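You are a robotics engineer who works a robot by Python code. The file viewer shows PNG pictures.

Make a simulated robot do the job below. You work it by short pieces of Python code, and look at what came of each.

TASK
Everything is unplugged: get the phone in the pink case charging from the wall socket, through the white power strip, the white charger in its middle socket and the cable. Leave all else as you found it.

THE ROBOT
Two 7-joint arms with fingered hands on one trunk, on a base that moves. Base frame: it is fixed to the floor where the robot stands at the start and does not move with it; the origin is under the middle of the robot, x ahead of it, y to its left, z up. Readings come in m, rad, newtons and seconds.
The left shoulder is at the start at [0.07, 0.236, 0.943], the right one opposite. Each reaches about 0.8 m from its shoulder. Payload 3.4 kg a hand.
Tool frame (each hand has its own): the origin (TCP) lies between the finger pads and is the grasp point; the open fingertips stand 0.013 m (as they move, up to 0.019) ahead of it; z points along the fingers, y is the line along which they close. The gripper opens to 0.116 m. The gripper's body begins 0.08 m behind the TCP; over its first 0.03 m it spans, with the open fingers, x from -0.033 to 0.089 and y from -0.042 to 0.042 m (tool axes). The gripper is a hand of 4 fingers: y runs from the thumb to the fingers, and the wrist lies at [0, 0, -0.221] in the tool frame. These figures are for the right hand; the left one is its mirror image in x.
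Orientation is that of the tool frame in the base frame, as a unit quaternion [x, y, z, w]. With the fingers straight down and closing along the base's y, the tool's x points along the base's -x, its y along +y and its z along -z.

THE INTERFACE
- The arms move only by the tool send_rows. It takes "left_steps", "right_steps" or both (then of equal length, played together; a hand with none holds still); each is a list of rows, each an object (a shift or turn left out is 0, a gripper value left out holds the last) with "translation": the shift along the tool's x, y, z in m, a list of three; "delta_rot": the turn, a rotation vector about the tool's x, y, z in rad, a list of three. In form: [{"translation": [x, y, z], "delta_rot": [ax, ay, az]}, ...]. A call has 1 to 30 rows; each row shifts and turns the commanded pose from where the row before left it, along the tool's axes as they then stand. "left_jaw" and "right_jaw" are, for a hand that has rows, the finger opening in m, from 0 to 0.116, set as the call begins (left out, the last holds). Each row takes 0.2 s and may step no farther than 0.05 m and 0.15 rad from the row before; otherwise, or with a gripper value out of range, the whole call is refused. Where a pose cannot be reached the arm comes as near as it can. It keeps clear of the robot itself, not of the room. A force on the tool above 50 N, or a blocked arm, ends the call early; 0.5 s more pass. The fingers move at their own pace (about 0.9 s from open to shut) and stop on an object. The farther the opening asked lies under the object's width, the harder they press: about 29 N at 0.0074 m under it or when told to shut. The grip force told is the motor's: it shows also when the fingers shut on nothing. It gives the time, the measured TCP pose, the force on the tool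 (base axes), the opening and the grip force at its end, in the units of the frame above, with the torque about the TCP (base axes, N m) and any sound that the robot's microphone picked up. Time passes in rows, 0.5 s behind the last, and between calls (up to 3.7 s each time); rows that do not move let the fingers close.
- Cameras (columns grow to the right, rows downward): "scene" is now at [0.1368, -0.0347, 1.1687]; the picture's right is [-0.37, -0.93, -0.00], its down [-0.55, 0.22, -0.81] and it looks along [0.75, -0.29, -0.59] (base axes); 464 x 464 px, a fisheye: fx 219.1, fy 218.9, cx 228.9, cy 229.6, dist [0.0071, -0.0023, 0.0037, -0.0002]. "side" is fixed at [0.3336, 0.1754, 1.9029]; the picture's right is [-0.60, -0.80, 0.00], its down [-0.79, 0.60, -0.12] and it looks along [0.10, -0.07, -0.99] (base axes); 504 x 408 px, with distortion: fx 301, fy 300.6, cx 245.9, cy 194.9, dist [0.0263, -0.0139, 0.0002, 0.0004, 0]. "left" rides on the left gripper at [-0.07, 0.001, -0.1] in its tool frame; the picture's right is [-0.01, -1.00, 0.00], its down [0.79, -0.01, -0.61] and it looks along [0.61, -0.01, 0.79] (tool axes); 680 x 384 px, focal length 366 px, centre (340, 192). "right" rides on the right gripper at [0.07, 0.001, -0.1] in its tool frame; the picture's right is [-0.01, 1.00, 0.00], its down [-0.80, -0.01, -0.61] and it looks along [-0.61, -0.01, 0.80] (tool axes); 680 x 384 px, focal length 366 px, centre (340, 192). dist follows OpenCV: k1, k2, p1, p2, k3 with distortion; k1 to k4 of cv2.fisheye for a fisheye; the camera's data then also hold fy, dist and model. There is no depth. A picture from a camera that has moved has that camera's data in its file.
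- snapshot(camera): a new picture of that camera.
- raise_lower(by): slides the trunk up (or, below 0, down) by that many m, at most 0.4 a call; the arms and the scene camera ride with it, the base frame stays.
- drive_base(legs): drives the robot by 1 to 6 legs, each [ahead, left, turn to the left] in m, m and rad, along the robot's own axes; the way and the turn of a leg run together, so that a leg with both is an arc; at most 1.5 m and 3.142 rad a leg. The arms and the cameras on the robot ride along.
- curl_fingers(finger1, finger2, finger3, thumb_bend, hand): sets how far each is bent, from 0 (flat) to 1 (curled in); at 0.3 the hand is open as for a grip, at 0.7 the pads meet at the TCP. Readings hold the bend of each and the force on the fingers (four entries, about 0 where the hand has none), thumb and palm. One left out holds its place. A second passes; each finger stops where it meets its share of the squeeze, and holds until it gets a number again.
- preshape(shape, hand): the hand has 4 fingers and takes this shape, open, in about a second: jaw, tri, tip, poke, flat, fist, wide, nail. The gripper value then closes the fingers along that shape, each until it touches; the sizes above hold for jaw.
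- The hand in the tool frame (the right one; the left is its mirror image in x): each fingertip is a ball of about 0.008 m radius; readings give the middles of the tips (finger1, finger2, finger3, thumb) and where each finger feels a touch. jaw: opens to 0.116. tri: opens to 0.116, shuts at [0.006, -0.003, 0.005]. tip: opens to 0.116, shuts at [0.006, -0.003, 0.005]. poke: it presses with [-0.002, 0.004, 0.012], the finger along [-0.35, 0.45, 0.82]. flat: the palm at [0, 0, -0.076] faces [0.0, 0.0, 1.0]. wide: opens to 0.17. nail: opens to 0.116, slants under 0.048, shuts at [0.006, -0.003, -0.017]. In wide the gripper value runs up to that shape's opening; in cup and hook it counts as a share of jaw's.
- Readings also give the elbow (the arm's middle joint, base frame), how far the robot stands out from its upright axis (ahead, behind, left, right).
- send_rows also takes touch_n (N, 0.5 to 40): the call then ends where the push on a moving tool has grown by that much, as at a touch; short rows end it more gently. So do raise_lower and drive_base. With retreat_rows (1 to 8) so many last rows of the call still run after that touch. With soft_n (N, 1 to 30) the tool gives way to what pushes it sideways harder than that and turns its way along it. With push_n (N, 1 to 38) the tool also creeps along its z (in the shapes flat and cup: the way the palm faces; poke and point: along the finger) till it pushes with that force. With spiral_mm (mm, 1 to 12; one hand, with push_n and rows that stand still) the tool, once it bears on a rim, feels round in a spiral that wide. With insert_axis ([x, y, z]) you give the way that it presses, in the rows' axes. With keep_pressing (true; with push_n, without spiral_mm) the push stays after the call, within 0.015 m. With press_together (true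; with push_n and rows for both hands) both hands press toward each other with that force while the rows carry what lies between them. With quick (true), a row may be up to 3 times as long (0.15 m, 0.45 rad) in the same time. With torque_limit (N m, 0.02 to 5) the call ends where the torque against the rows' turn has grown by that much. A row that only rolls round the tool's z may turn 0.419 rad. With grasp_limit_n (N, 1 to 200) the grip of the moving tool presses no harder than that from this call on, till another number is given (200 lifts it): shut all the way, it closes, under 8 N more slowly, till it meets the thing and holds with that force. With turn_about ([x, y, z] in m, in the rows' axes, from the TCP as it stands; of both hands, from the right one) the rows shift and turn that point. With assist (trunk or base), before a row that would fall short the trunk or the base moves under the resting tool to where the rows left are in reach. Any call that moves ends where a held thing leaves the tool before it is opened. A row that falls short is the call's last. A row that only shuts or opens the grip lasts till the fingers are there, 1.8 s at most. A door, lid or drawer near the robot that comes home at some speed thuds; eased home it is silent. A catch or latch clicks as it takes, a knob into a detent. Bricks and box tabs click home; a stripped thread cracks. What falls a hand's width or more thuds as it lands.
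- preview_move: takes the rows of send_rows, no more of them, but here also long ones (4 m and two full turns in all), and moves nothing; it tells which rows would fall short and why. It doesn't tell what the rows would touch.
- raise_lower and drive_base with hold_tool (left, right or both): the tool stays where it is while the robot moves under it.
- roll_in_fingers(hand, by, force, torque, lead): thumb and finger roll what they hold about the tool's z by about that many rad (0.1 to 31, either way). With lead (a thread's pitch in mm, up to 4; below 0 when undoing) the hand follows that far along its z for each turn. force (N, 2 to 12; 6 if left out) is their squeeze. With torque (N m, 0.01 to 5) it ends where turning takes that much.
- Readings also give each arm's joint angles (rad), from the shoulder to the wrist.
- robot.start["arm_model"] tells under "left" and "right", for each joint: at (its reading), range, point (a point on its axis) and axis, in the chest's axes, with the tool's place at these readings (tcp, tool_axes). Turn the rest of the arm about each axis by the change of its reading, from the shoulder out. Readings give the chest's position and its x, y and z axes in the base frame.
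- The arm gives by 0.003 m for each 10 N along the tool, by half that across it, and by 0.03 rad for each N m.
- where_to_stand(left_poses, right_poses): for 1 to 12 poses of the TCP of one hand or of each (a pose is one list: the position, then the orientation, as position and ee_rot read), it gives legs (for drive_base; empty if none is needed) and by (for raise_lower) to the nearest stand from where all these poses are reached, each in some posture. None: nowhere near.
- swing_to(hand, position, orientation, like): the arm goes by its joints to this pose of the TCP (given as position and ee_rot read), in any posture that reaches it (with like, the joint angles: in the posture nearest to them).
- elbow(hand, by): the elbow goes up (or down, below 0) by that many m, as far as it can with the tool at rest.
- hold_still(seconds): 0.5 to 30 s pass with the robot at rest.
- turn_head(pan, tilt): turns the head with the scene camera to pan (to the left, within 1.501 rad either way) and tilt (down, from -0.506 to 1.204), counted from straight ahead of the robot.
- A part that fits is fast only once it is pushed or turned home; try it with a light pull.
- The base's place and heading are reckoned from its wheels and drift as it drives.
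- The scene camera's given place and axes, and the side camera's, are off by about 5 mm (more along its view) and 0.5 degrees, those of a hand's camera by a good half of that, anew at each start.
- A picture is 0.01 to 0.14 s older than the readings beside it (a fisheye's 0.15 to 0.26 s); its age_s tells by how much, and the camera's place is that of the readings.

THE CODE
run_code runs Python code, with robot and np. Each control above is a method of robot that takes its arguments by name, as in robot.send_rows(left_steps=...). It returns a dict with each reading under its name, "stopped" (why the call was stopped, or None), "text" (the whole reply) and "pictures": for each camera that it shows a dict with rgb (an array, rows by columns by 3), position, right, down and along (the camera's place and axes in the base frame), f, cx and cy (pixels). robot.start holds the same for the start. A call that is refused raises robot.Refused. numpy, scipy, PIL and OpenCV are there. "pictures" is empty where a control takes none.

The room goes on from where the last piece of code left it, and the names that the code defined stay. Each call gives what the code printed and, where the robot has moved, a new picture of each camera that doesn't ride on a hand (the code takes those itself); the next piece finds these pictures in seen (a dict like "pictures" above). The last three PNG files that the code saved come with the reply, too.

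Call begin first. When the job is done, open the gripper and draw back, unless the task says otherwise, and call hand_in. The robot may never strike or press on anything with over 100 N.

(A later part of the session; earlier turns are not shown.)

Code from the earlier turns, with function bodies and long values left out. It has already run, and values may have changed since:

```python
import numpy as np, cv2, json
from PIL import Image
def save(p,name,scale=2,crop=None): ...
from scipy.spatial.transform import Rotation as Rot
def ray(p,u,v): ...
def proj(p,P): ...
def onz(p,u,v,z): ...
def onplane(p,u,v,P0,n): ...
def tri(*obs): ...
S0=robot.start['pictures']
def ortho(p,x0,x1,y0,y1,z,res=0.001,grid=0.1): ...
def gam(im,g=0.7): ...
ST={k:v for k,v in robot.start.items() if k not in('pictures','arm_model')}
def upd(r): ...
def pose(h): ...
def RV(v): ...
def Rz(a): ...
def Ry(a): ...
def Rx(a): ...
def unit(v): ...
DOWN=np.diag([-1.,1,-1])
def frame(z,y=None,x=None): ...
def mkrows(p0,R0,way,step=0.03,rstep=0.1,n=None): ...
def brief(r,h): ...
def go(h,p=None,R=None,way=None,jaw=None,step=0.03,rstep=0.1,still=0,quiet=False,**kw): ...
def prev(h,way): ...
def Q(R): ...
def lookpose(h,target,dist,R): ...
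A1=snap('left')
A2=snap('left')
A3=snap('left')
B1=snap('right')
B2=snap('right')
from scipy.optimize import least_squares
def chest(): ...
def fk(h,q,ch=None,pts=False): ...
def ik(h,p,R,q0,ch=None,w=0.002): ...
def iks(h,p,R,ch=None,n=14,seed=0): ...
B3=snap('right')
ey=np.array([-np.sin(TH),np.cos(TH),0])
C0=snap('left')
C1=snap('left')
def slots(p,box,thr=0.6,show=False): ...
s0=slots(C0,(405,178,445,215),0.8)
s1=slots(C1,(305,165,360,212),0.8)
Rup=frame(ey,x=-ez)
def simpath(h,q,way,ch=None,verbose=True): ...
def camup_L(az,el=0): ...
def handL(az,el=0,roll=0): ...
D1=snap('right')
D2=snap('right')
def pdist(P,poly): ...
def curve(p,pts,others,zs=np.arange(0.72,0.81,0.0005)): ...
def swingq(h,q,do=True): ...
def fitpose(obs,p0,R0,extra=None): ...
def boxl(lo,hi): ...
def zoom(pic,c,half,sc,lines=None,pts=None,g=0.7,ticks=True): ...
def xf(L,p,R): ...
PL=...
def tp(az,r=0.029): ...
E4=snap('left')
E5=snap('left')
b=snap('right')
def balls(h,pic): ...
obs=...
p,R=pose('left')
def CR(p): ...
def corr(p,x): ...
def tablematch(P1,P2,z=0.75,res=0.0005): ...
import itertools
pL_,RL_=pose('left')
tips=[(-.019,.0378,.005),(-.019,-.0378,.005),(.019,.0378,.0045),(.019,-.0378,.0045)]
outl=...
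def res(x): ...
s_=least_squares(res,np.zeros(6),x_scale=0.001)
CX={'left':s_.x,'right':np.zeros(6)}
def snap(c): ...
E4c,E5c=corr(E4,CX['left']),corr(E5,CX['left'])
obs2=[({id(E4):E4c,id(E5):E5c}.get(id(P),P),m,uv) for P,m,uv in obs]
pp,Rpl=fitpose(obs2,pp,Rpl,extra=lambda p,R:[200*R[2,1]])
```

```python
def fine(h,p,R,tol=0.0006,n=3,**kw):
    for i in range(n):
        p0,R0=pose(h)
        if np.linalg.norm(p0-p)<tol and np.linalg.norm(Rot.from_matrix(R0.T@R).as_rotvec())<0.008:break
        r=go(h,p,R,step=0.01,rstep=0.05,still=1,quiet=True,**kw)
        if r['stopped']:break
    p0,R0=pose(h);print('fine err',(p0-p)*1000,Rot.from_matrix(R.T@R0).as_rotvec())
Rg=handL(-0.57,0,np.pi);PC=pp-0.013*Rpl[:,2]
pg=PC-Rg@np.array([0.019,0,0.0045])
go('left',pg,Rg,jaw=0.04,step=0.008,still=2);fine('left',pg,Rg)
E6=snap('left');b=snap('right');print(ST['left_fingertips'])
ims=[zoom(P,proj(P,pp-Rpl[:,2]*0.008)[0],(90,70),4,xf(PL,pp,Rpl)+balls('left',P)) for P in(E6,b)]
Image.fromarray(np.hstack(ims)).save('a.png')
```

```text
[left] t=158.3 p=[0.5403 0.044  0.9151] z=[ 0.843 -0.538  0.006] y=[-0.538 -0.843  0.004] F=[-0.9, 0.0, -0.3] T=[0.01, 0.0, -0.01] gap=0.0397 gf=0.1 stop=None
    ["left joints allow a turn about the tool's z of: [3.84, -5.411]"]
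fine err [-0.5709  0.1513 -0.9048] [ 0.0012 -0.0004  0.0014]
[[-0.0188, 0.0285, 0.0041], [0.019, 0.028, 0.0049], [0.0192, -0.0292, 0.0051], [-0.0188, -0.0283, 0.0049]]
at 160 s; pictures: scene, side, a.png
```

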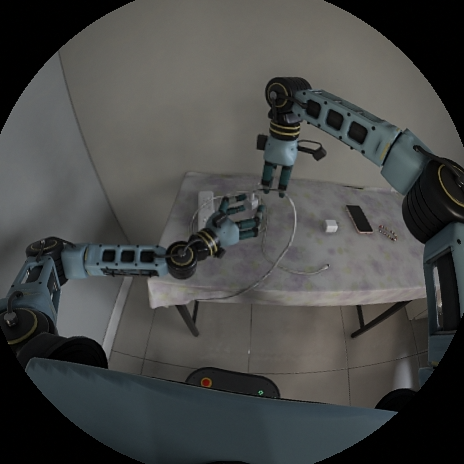

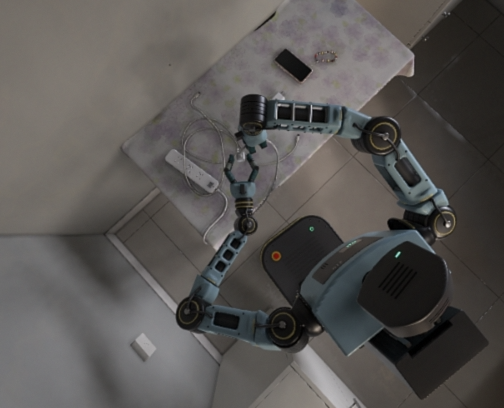

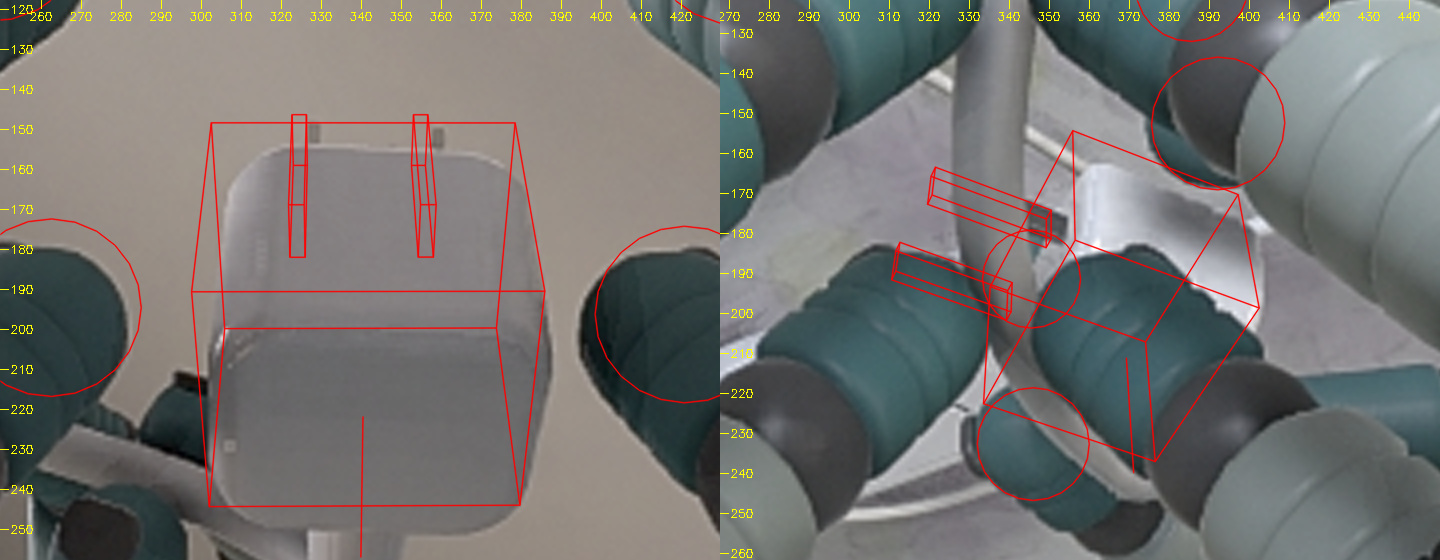

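```python
def rel(P,t): 
    p,R=t;return R.T@(P['position']-p),R.T@CR(P)
print('E5',*rel(E5,(pL_,RL_)));print('E6',*rel(E6['raw'],E6['tool']))
for h in('left','right'):
    print(h,*rel(S0[h],(np.array(robot.start[h+'_position']),Rot.from_quat(robot.start[h+'_ee_rot']).as_matrix())))
for i in range(3):
    r=upd(robot.hold_still(seconds=0.5));P=snap('left');print(ST['left_position'],P['raw']['position'],rel(P['raw'],P['tool'])[0])
```

```text
E5 [-0.0708  0.0023 -0.0982] [[-0.0111  0.7931  0.6091]
 [-0.9999 -0.008  -0.0077]
 [-0.0014 -0.609   0.7931]]
E6 [-0.0678  0.0028 -0.0993] [[-0.0098  0.795   0.6066]
 [-0.9999 -0.0072 -0.0067]
 [-0.001  -0.6066  0.795 ]]
left [-0.0687  0.0001 -0.1001] [[-0.008   0.7935  0.6086]
 [-1.     -0.0059 -0.0055]
 [-0.0007 -0.6086  0.7935]]
right [ 0.0685  0.0016 -0.0982] [[-0.0087 -0.7951 -0.6065]
 [ 1.     -0.0072 -0.005 ]
 [-0.0005 -0.6064  0.7951]]
[0.5408, 0.0437, 0.9139] [0.4556 0.0948 0.8461] [-0.0678  0.0029 -0.0993]
[0.5408, 0.0437, 0.9139] [0.4556 0.0948 0.8461] [-0.068   0.0029 -0.0992]
[0.5408, 0.0437, 0.9139] [0.4556 0.0948 0.8461] [-0.0677  0.003  -0.0994]
at 166 s; pictures: scene, side
```

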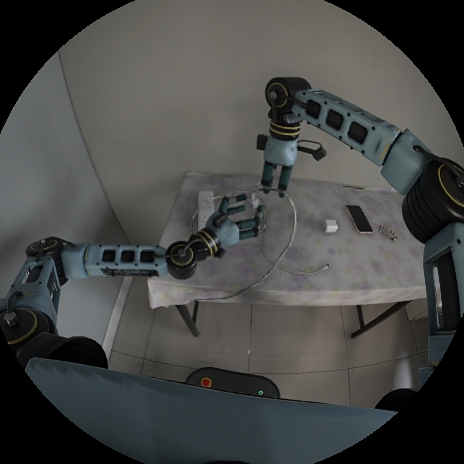

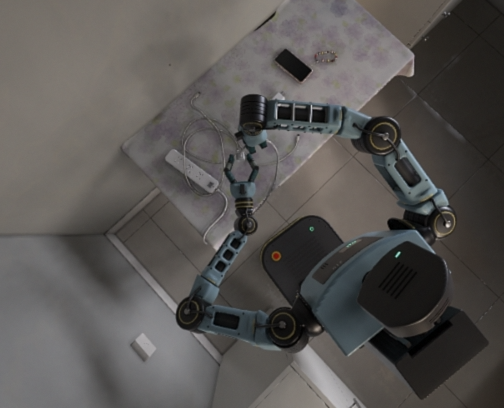

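```python
def orth(M): U,_,Vt=np.linalg.svd(M);return U@Vt
NOM={'left':(np.array([-0.07,0.001,-0.1]),orth(np.array([[-0.0093,0.7941,0.6078],[-1,-0.007,-0.0062],[-0.0009,-0.6078,0.7941]]))),
     'right':(np.array([0.07,0.001,-0.1]),orth(np.array([[-0.0087,-0.7951,-0.6065],[1,-0.0072,-0.005],[-0.0005,-0.6064,0.7951]])))}
RELS={'left':[],'right':[]}
def toolof(h,P):
    P=P.get('raw',P);R=orth(CR(P))@NOM[h][1].T;return np.array(P['position'])-R@NOM[h][0],R
def fix(h,P):
    P=P.get('raw',P);q=corr(P,CX[h]);q['raw']=P;q['tool']=toolof(h,P);return q
def snap(c):
    P=robot.snapshot(camera=c)['pictures'][c]
    if c not in CX:return P
    if not ST.get(c+'_derived')==ST['time_s']: RELS[c].append(rel(P,pose(c)))
    q=fix(c,P);ST[c+'_position']=q['tool'][0].tolist();ST[c+'_ee_rot']=Q(q['tool'][1]);ST[c+'_derived']=ST['time_s'];return q
t5=toolof('left',E5)
def res(x):
    P=corr(E5,x);r=[]
    for t,o in zip(tips,outl):
        c=t5[0]+t5[1]@np.array(t)
        for u,v in o:
            a,d=ray(P,u,v);r.append((np.linalg.norm(np.cross(c-a,d))-0.008)/0.0003)
    return np.r_[r,x[:3]/0.003,x[3:]/0.005]
s_=least_squares(res,np.zeros(6),x_scale=0.001);print(s_.x,s_.fun.round(1));CX['left']=s_.x
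E7=snap('left');b=snap('right');E4c,E5c=fix('left',E4),fix('left',E5)
ims=[zoom(P,(340,190),(90,70),5,balls('left',P)) for P in(E7,)]
Image.fromarray(np.hstack(ims)).save('a.png')
Image.fromarray(zoom(b,(360,190),(70,60),6,balls('left',b))).save('b.png')
```

```text
[ 0.0005  0.0027  0.0035 -0.0051  0.0017 -0.0042] [-1.2 -0.   0.4  1.  -1.5 -0.2 -0.2  1.3  0.9 -1.6 -0.4 -2.5  1.  -1.7 -0.2 -1.9  0.2  0.9  1.2 -1.   0.3 -0.8]
at 166 s; pictures: a.png, b.png
```

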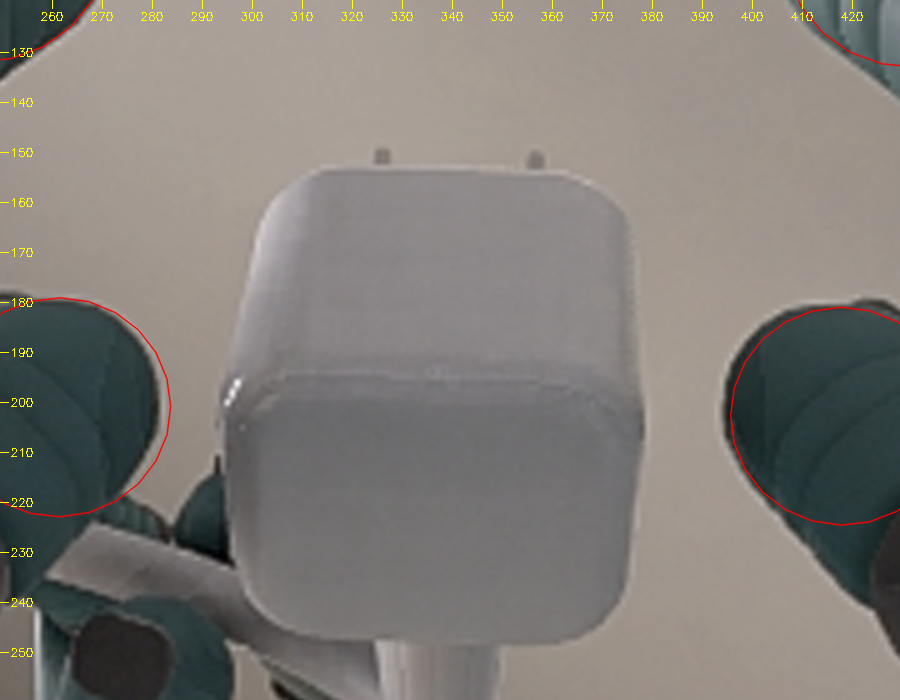

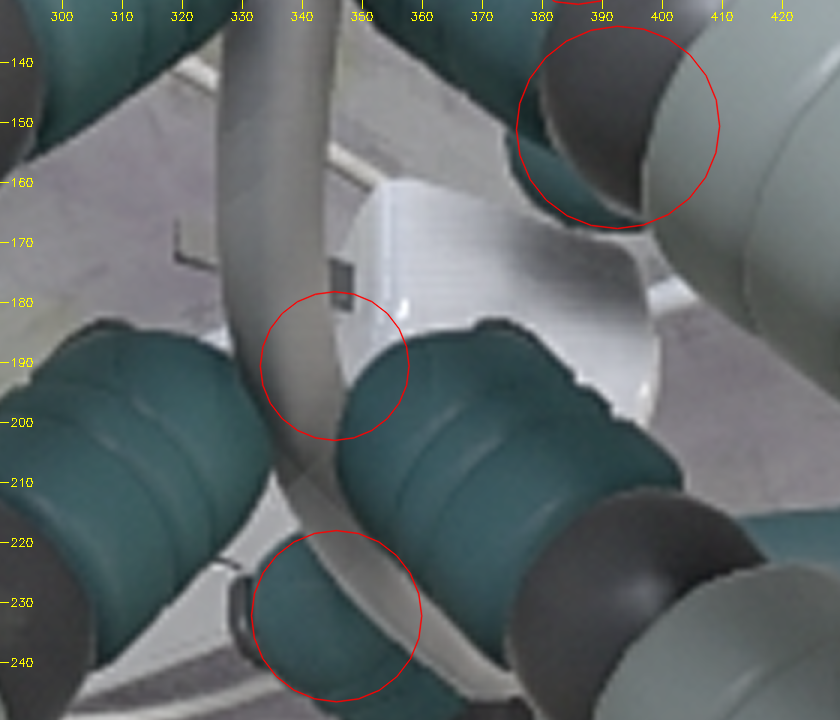

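```python
obs=[(E7,(0,0,-.0245),(336.3,221.5)),(E7,(-.012,0,-.0245),(337,194)),(E7,(-.012,0,0),(339.5,153.3)),(E7,(0,.014,-.023),(294.8,218)),(E7,(0,-.014,-.023),(377.5,219)),(E7,(-.0032,.00635,.016),(326,149)),(E7,(-.0032,-.00635,.016),(356.8,149.5)),(b,(0,.0071,.016),(318.7,169.5)),(b,(0,.0071,0),(348.7,177))]
pp,Rpl=fitpose(obs,pp,Rpl)
p,R=pose('left');print(R.T@(pp-0.013*Rpl[:,2]-p),Rot.from_matrix(R.T@Rpl).as_rotvec())
```

```text
rms 0.93
[ 0.0181 -0.0001  0.0048] [ 0.0517 -0.0114 -0.034 ]
at 166 s; pictures: none, as the robot has not moved
```

```python
p,R=pose('left');piv=np.array([0.019,0,0.005]);R2_=R@Rx(0.03)
go('left',p+R@piv-R2_@piv+R@np.array([-0.0007,0,-0.0003]),R2_,jaw=0.034,still=2)
r=go('left',jaw=0.0,still=7)
print(ST['left_fingertips'],ST['left_finger forces'])
E8=snap('left');b=snap('right')
ims=[zoom(E8,(340,170),(110,100),4,balls('left',E8)),zoom(b,(360,190),(80,100),4)]
Image.fromarray(np.hstack(ims)).save('a.png')
```

```text
[left] t=167.5 p=[0.5396 0.044  0.9145] z=[ 0.856 -0.518  0.   ] y=[-0.518 -0.856  0.   ] F=[-0.5, 0.3, -0.2] T=[-0.02, 0.02, -0.02] gap=0.0339 gf=0.0 stop=None
    ["left joints allow a turn about the tool's z of: [3.84, -5.411]"]
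[left] t=174.1 p=[0.5396 0.044  0.9146] z=[ 0.856 -0.518  0.   ] y=[-0.518 -0.856  0.   ] F=[0.6, 0.1, 1.0] T=[-0.01, -0.02, 0.01] gap=0.0055 gf=28.7 stop=None
    ["left joints allow a turn about the tool's z of: [3.84, -5.411]"]
[[-0.0189, 0.0066, 0.0042], [0.0197, 0.018, 0.0049], [0.0189, -0.0192, 0.004], [-0.0187, -0.0029, 0.0025]] [0.1, 25.9, 25.9, 0.1, 0.1, 0.1]
at 174 s; pictures: scene, side, a.png
```

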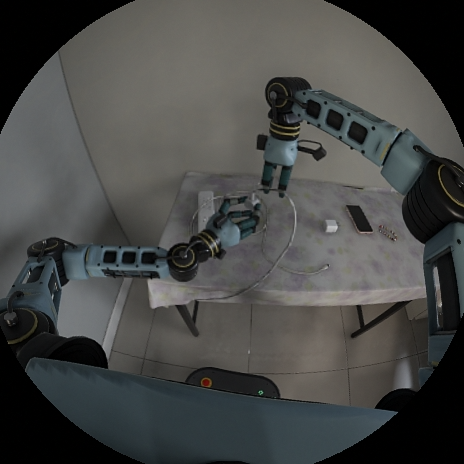

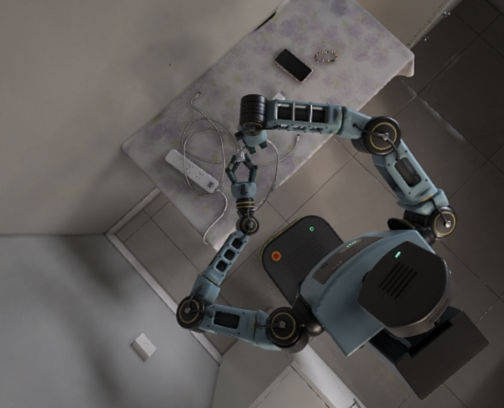

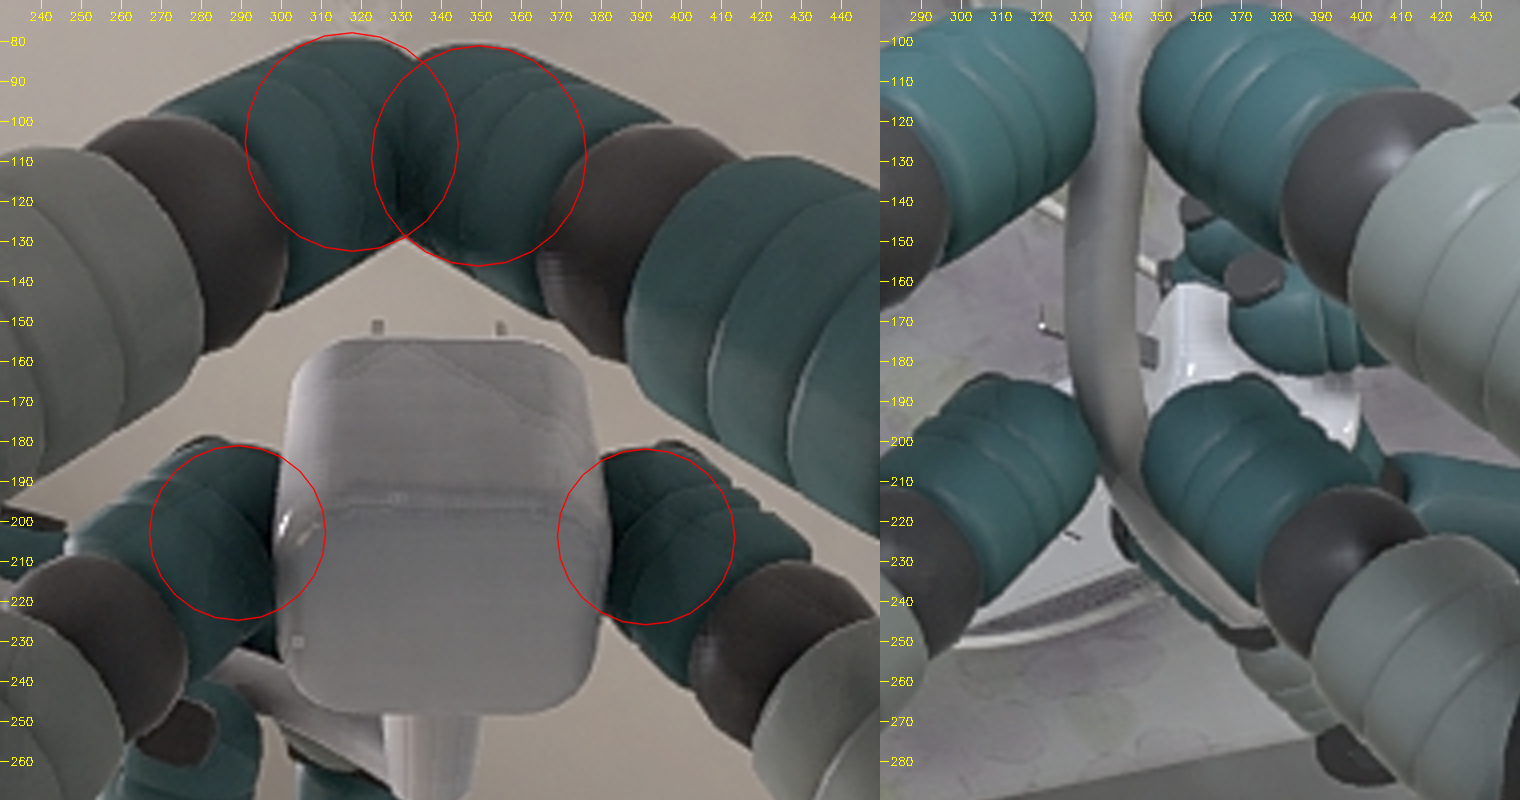

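```python
go('right',jaw=0.03,still=5,grasp_limit_n=200)
p,R=pose('right');go('right',way=[(p+[-0.005,-0.02,0.03],R),(np.array([0.47,-0.25,1.03]),Rz(0.7)@DOWN)],step=0.02)
E9=snap('left');save(E9,'a.png',1.5);print(ST['left_finger forces'],ST['left_force'])
```

```text
[right] t=176.1 p=[ 0.5502 -0.0091  0.9851] z=[-0.007 -0.001 -1.   ] y=[-0.985  0.17   0.007] F=[-0.4, -0.1, 0.4] T=[0.06, -0.01, 0.01] gap=0.0315 gf=0.1 stop=None
    ["right joints allow a turn about the tool's z of: [2.269, -4.014]"]
[right] t=180.1 p=[ 0.4717 -0.2544  1.0279] z=[-0.002  0.006 -1.   ] y=[-0.646  0.763  0.006] F=[1.1, 0.0, 0.1] T=[0.0, 0.02, 0.0] gap=0.0315 gf=0.1 stop=None
    ["right joints allow a turn about the tool's z of: [1.396, -4.538]"]
[0.0, 26.2, 25.9, 0.0, 0.0, 0.0] [-0.7, -0.1, -1.3]
at 180 s; pictures: scene, side, a.png
```

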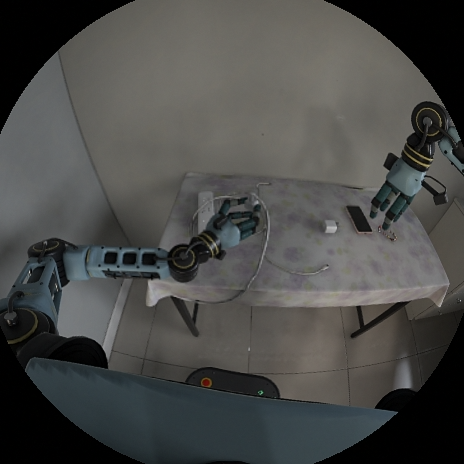

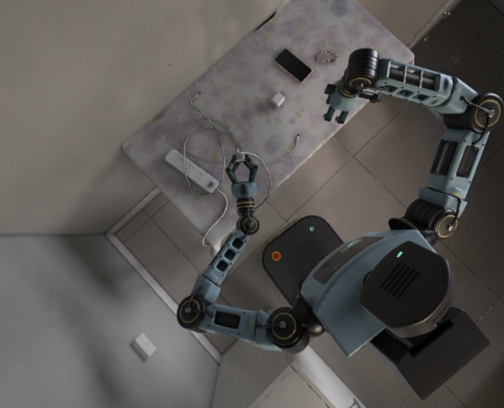

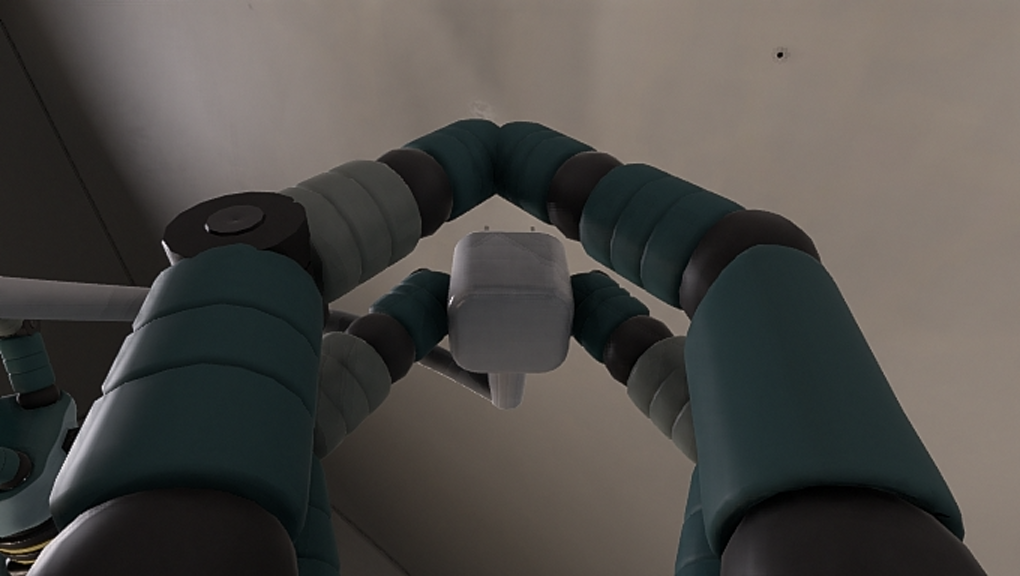

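```python
s0c=[(fix('left',C0),a[0],a[1]) for a in s0];s1c=[(fix('left',C1),a[0],a[1]) for a in s1]
W=np.array([tri(a,b_)[0] for a,b_ in zip(s0c,s1c)]);SOCK=(W[0]+W[3])/2;print(W,SOCK)
pi=np.pi
wayS=[([0.55,0.15,0.93],handL(-0.3,0,pi+0.9)),([0.56,0.35,0.90],handL(0.3,0,pi+2.0)),([0.48,0.55,0.85],handL(0.9,0,pi+2.8)),([0.34,0.68,0.80],handL(1.35,0,0)),(SOCK-0.06*ey+[0,0,0.019+0.15],Rup)]
simpath('left',ST['left_joint angles'],wayS)
prev('left',wayS)
```

```text
[[0.2267 0.7567 0.6206]
 [0.2277 0.7569 0.6381]
 [0.2204 0.7559 0.6227]
 [0.2135 0.7562 0.6201]
 [0.2128 0.755  0.6382]] [0.2201 0.7564 0.6204]
[ 0.98  1.12 -1.53  2.2  -0.71 -0.86 -0.59] margin 0.31 err 0.0 elbow [0.19 0.47 1.01]
[ 0.89  1.26 -1.5   2.09 -0.62 -1.24 -1.59] margin 0.28 err 0.0 elbow [0.16 0.49 1.03]
[ 0.75  1.36 -1.47  1.87 -0.44 -1.54 -2.19] margin 0.28 err 0.0 elbow [0.13 0.5  1.03]
[ 0.56  1.44 -1.49  1.66 -0.19 -1.66 -2.25] margin 0.28 err 0.0 elbow [0.11 0.5  1.04]
[ 0.46  1.49 -1.49  1.68  0.1  -1.82 -2.09] margin 0.18 err 0.0 elbow [0.1  0.51 1.05]
18 every row is in reach
left fingertips at the last pose, as now bent (base frame): [[0.219, 0.7, 0.805], [0.208, 0.699, 0.767], [0.245, 0.703, 0.767], [0.229, 0.7, 0.805]]
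at 180 s; pictures: scene, side
```

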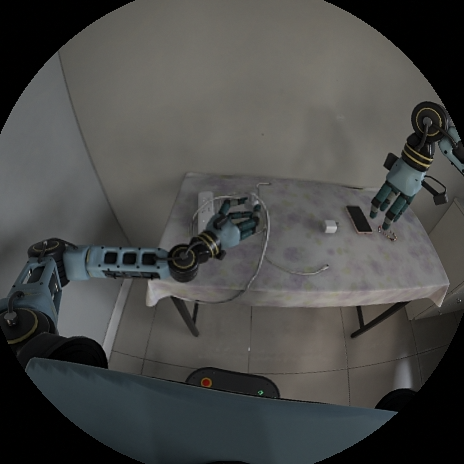

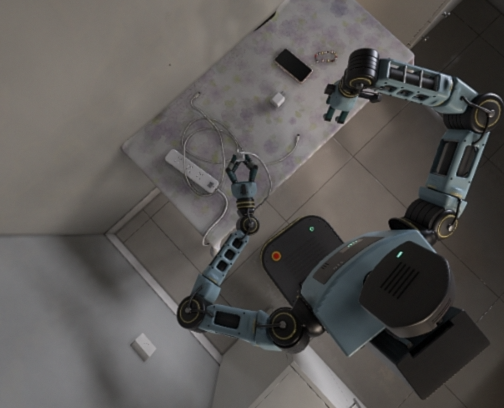

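```python
wayS=[([0.49,0.15,0.91],handL(-0.3,0,pi+0.9)),([0.48,0.35,0.87],handL(0.35,0,pi+2.0)),([0.42,0.55,0.82],handL(0.9,0,pi+2.8)),([0.32,0.68,0.79],handL(1.35,0,0)),(SOCK-0.06*ey+[0,0,0.019+0.15],Rup)]
simpath('left',ST['left_joint angles'],wayS)
r=prev('left',wayS)
if 'every row' in r['text']:
    upd(robot.turn_head(pan=0.5,tilt=0.9))
    for w in wayS[:2]:
        r=go('left',*w,step=0.015,rstep=0.08);print(ST['left_joint angles'],ST['left_elbow'])
        if r['stopped']:break
    save(snap('left'),'a.png',1.5);save(gam(snap('scene')['rgb']),'b.png',2.5)
```

```text
[ 0.84  1.2  -1.56  2.35 -0.87 -0.97 -0.57] margin 0.17 err 0.0 elbow [0.17 0.48 1.01]
[ 0.66  1.34 -1.5   2.25 -0.79 -1.45 -1.53] margin 0.12 err 0.0 elbow [0.13 0.5  1.02]
[ 0.54  1.42 -1.45  1.95 -0.53 -1.63 -2.05] margin 0.12 err 0.0 elbow [0.11 0.5  1.04]
[ 0.44  1.45 -1.41  1.68 -0.2  -1.67 -2.2 ] margin 0.12 err 0.0 elbow [0.1  0.5  1.04]
[ 0.37  1.49 -1.39  1.68  0.09 -1.82 -2.1 ] margin 0.12 err 0.0 elbow [0.1  0.51 1.05]
18 every row is in reach
left fingertips at the last pose, as now bent (base frame): [[0.218, 0.7, 0.804], [0.208, 0.699, 0.766], [0.244, 0.703, 0.767], [0.229, 0.7, 0.804]]
[left] t=184.2 p=[0.489  0.1487 0.9095] z=[ 0.956 -0.293  0.003] y=[-0.18  -0.595 -0.783] F=[0.1, -0.2, -0.8] T=[0.03, 0.01, 0.0] gap=0.0055 gf=29.3 stop=None
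    ["left joints allow a turn about the tool's z of: [2.793, -3.665]"]
[0.988, 1.196, -1.723, 2.353, -0.869, -1.018, -0.532] [0.1733, 0.4812, 1.0208]
[left] t=187.9 p=[0.4796 0.3513 0.8699] z=[ 0.939  0.343 -0.002] y=[-0.145  0.391 -0.909] F=[1.0, -0.8, -0.3] T=[-0.01, 0.06, -0.01] gap=0.0055 gf=29.1 stop=None
    ["left joints allow a turn about the tool's z of: [1.571, -4.538]"]
[0.997, 1.333, -1.848, 2.251, -0.749, -1.494, -1.482] [0.1412, 0.4939, 1.0346]
at 188 s; pictures: scene, side, a.png, b.png
```

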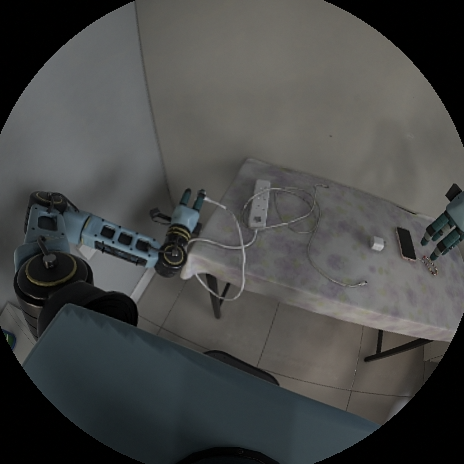

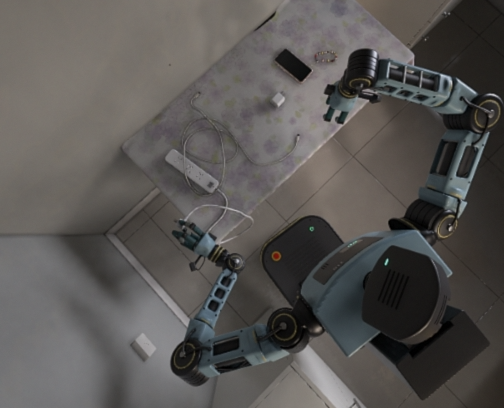

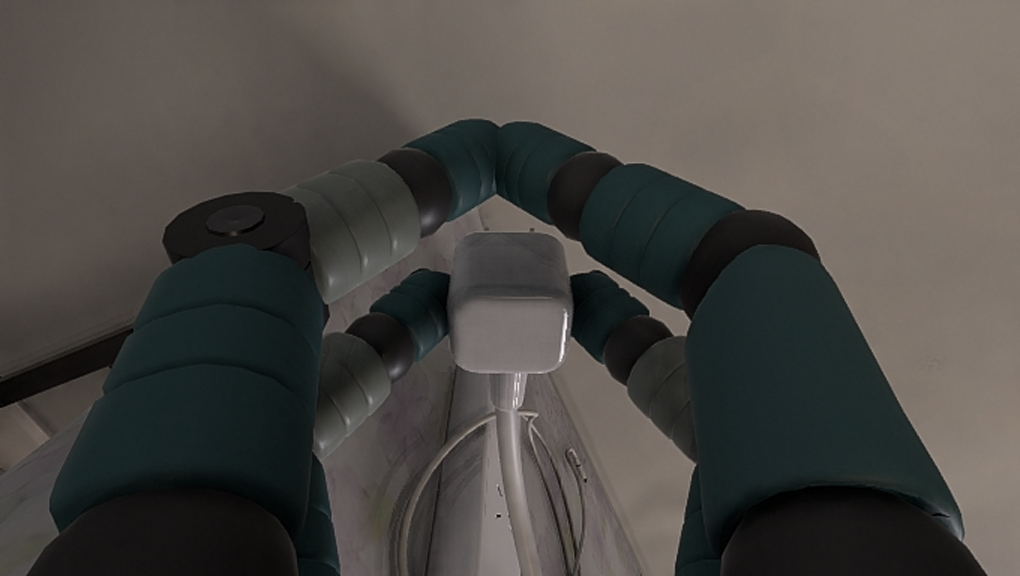

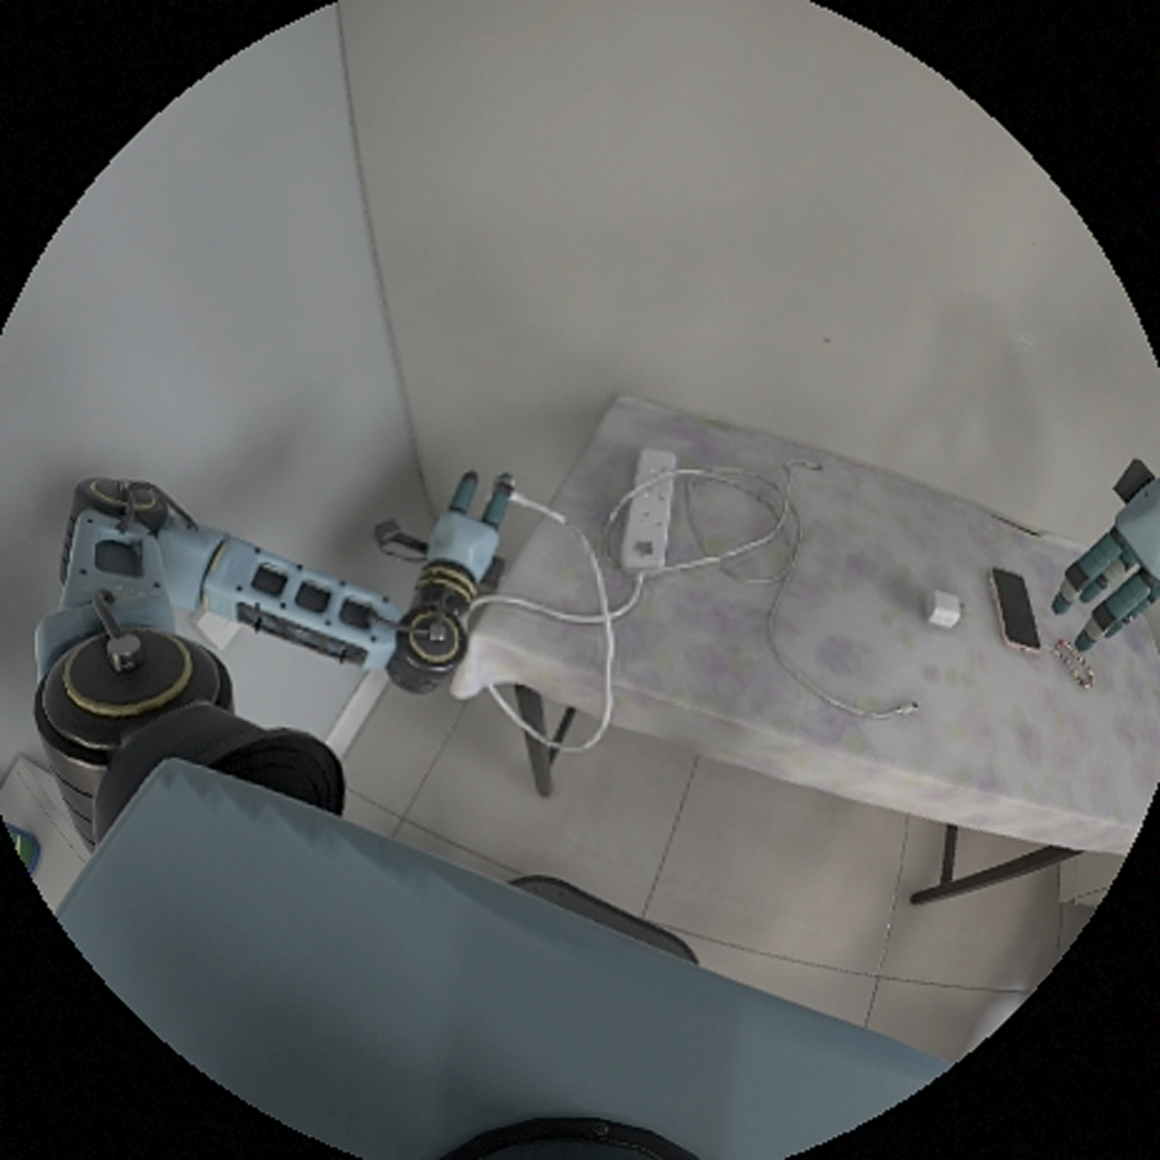

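```python
w2=[([0.40,0.44,0.85],handL(0.35,-0.2,pi+2.3)),([0.33,0.54,0.82],handL(0.6,-0.3,pi+2.6))]
simpath('left',ST['left_joint angles'],w2+wayS[3:])
r=prev('left',w2+wayS[3:])
```

```text
[ 0.83  1.8  -1.81  2.39 -0.82 -1.16 -1.58] margin 0.13 err 0.0 elbow [0.04 0.51 1.11]
[ 0.67  1.94 -1.8   2.3  -0.74 -1.16 -1.66] margin 0.13 err 0.0 elbow [0.02 0.5  1.15]
[ 0.63  1.45 -1.62  1.68 -0.18 -1.68 -2.19] margin 0.13 err 0.0 elbow [0.1  0.51 1.04]
[ 0.55  1.49 -1.58  1.68  0.1  -1.83 -2.09] margin 0.13 err 0.0 elbow [0.1  0.51 1.05]
9 every row is in reach
left fingertips at the last pose, as now bent (base frame): [[0.221, 0.703, 0.808], [0.21, 0.702, 0.77], [0.247, 0.706, 0.77], [0.231, 0.703, 0.808]]
at 188 s; pictures: scene, side
```

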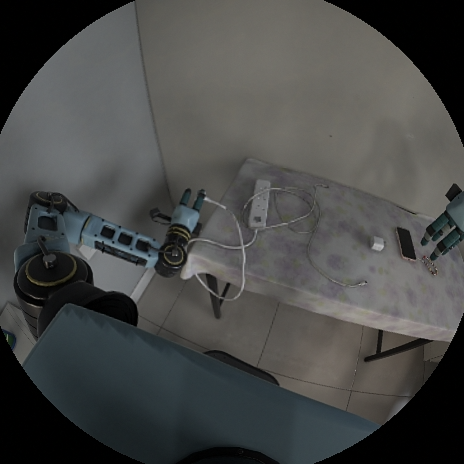

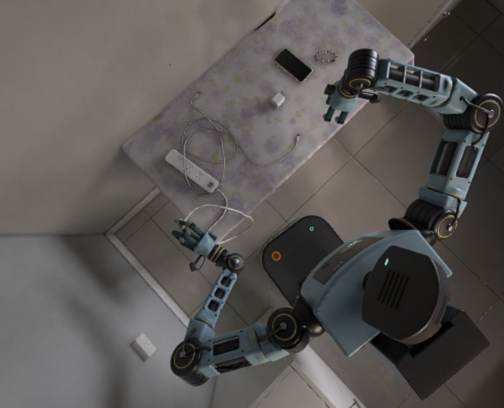

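```python
upd(robot.turn_head(pan=0.8,tilt=0.8))
for w in w2:
    r=go('left',*w,step=0.015,rstep=0.08);print(ST['left_joint angles'],ST['left_elbow'])
    if r['stopped']:break
save(gam(snap('side')['rgb']),'a.png',5,crop=(110,130,310,370));save(gam(snap('scene')['rgb']),'b.png',2.5)
```

```text
[left] t=191.5 p=[0.4003 0.4388 0.8498] z=[ 0.921  0.335 -0.197] y=[-0.366  0.575 -0.732] F=[0.3, -0.8, -1.1] T=[0.05, 0.02, -0.01] gap=0.0055 gf=28.9 stop=None
    ["left joints allow a turn about the tool's z of: [1.396, -4.712]"]
[0.908, 1.806, -1.885, 2.384, -0.831, -1.15, -1.588] [0.0344, 0.5099, 1.1083]
[left] t=193.8 p=[0.3316 0.5407 0.8213] z=[ 0.791  0.534 -0.298] y=[-0.607  0.621 -0.496] F=[0.1, 1.5, -0.6] T=[-0.04, -0.04, -0.04] gap=0.0055 gf=28.9 stop=None
    ["left joints allow a turn about the tool's z of: [1.396, -5.411]"]
[0.829, 1.976, -1.918, 2.302, -0.759, -1.105, -1.698] [0.0034, 0.4952, 1.1388]
at 194 s; pictures: scene, side, a.png, b.png
```

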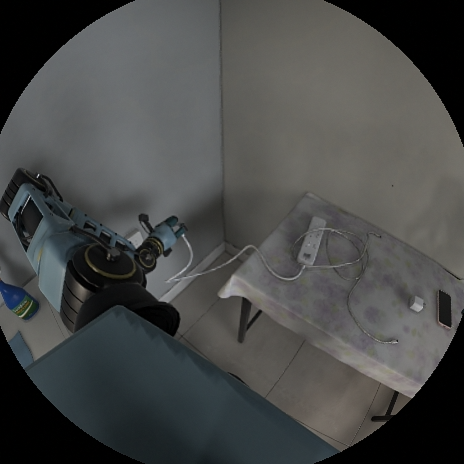

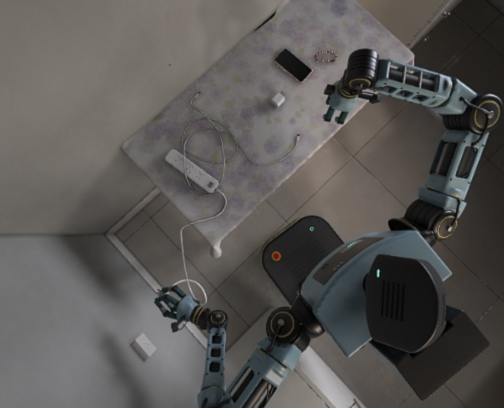

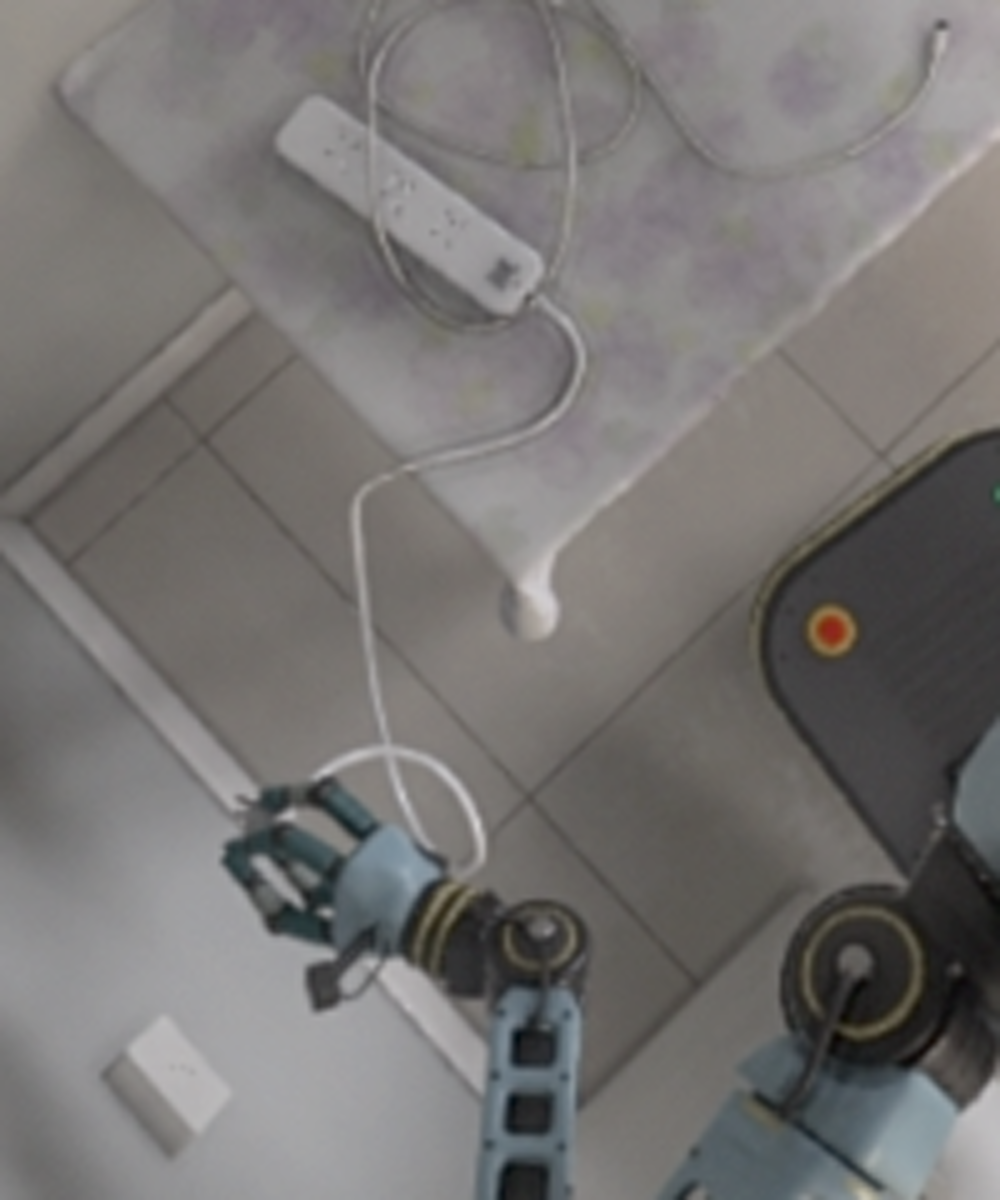

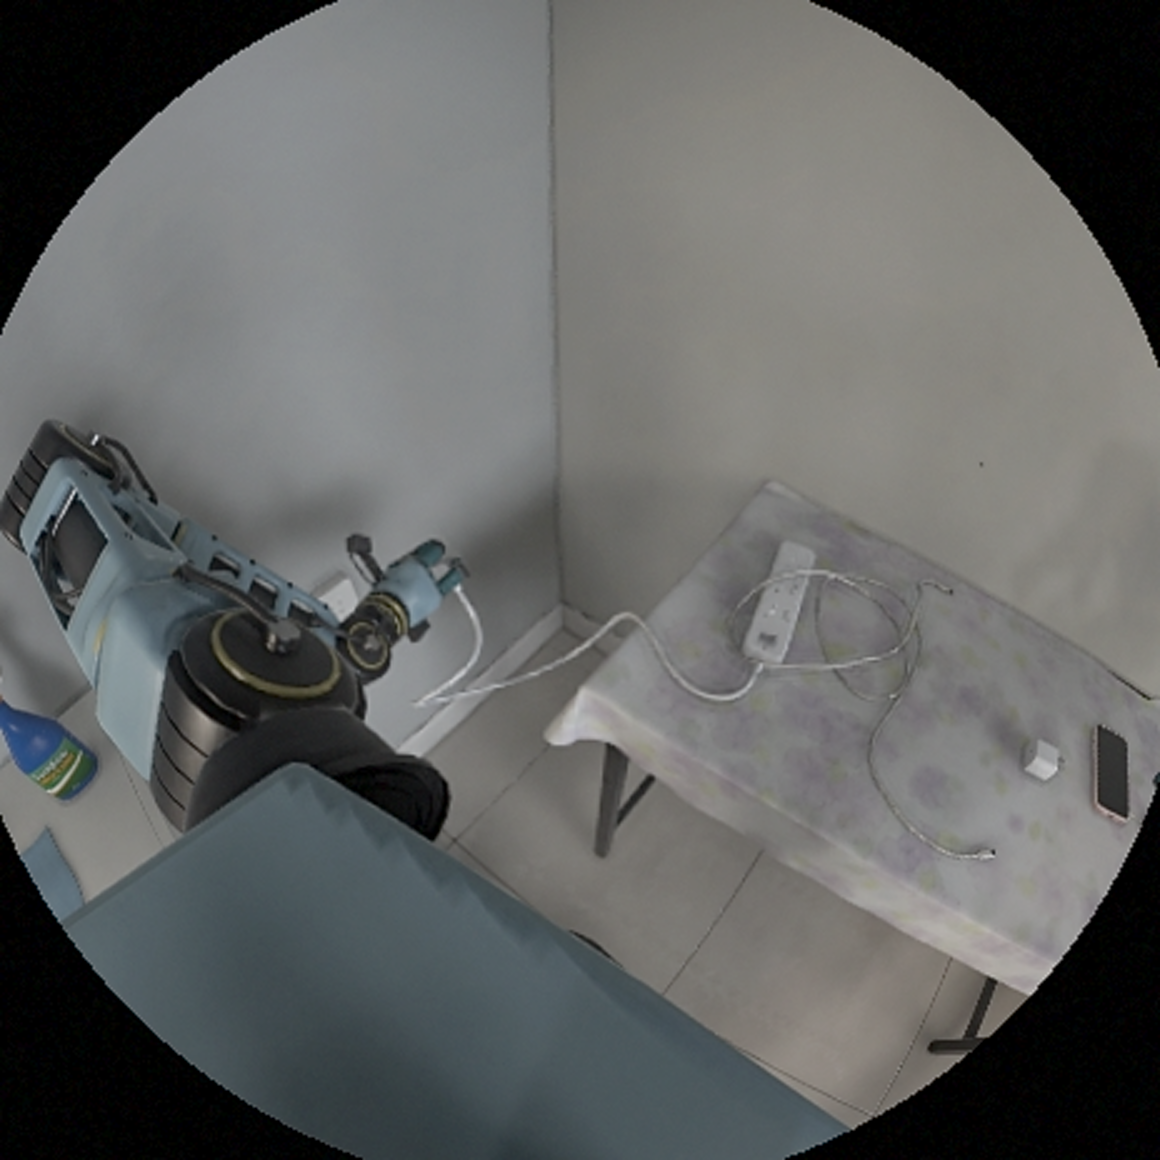

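```python
for w in [([0.30,0.66,0.79],handL(1.3,-0.05,0)),(SOCK-0.07*ey+[0,0,0.019+0.15],Rup)]:
    r=go('left',*w,step=0.015,rstep=0.08);print(ST['left_joint angles'],ST['left_elbow'])
    if r['stopped']:break
if not r['stopped']:
    r=upd(robot.raise_lower(by=-0.15));brief(r,'left');brief(r,'right')
F1=snap('left');save(F1,'a.png',2)
```

```text
[left] t=196.6 p=[0.2992 0.6618 0.7902] z=[ 0.267  0.963 -0.041] y=[-0.964  0.268  0.003] F=[1.1, -0.2, -1.5] T=[-0.04, -0.01, -0.04] gap=0.0055 gf=29.1 stop=None
    ["left joints allow a turn about the tool's z of: [0.873, -5.061]"]
[0.833, 1.534, -1.887, 1.833, -0.204, -1.696, -2.136] [0.0908, 0.506, 1.0606]
[left] t=198.3 p=[0.2278 0.6862 0.7893] z=[-0.124  0.992 -0.006] y=[-0.992 -0.124 -0.002] F=[1.3, -0.8, 0.1] T=[-0.01, -0.01, -0.01] gap=0.0056 gf=28.9 stop=None
    ["left joints allow a turn about the tool's z of: [0.873, -5.061]"]
[0.806, 1.487, -1.847, 1.719, 0.136, -1.855, -2.065] [0.1014, 0.5053, 1.0497]
[left] t=200.8 p=[0.2279 0.6862 0.6386] z=[-0.12   0.993 -0.006] y=[-0.993 -0.12  -0.002] F=[0.1, -0.1, 0.1] T=[-0.03, 0.0, -0.03] gap=0.0056 gf=29.5 stop=None
[right] t=200.8 p=[ 0.4699 -0.2532  0.8785] z=[-0.002  0.006 -1.   ] y=[-0.646  0.763  0.006] F=[-0.7, -0.4, -0.2] T=[0.0, 0.02, -0.01] gap=0.0315 gf=0.0 stop=None
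at 201 s; pictures: scene, side, a.png
```

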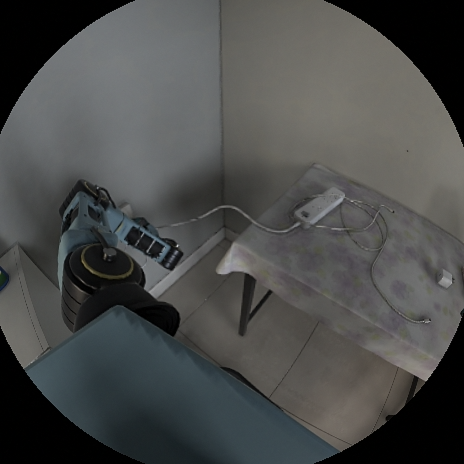

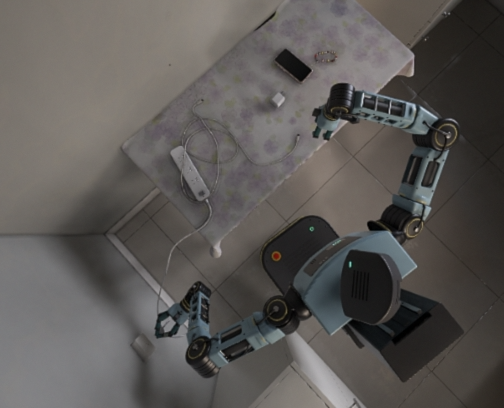

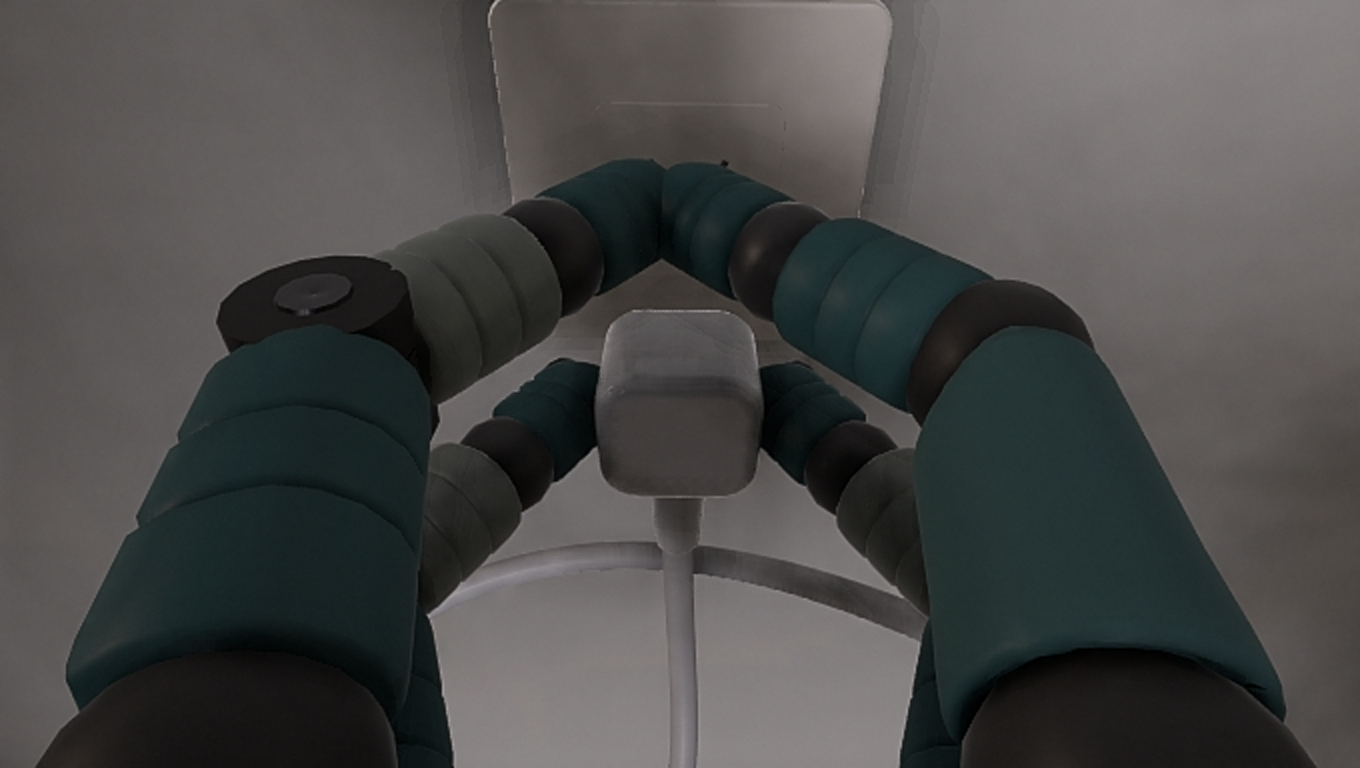

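```python
sd2=snap('side');save(gam(sd2['rgb']),'a.png',4.5,crop=(110,110,290,380))
sc=snap('scene');save(gam(sc['rgb']),'b.png',4,crop=(90,140,400,340))
save(gam(ortho(sd2,0.3,1.0,-0.2,0.5,0.775,0.001)),'c.png',1)
```

```text
at 201 s; pictures: a.png, b.png, c.png
```

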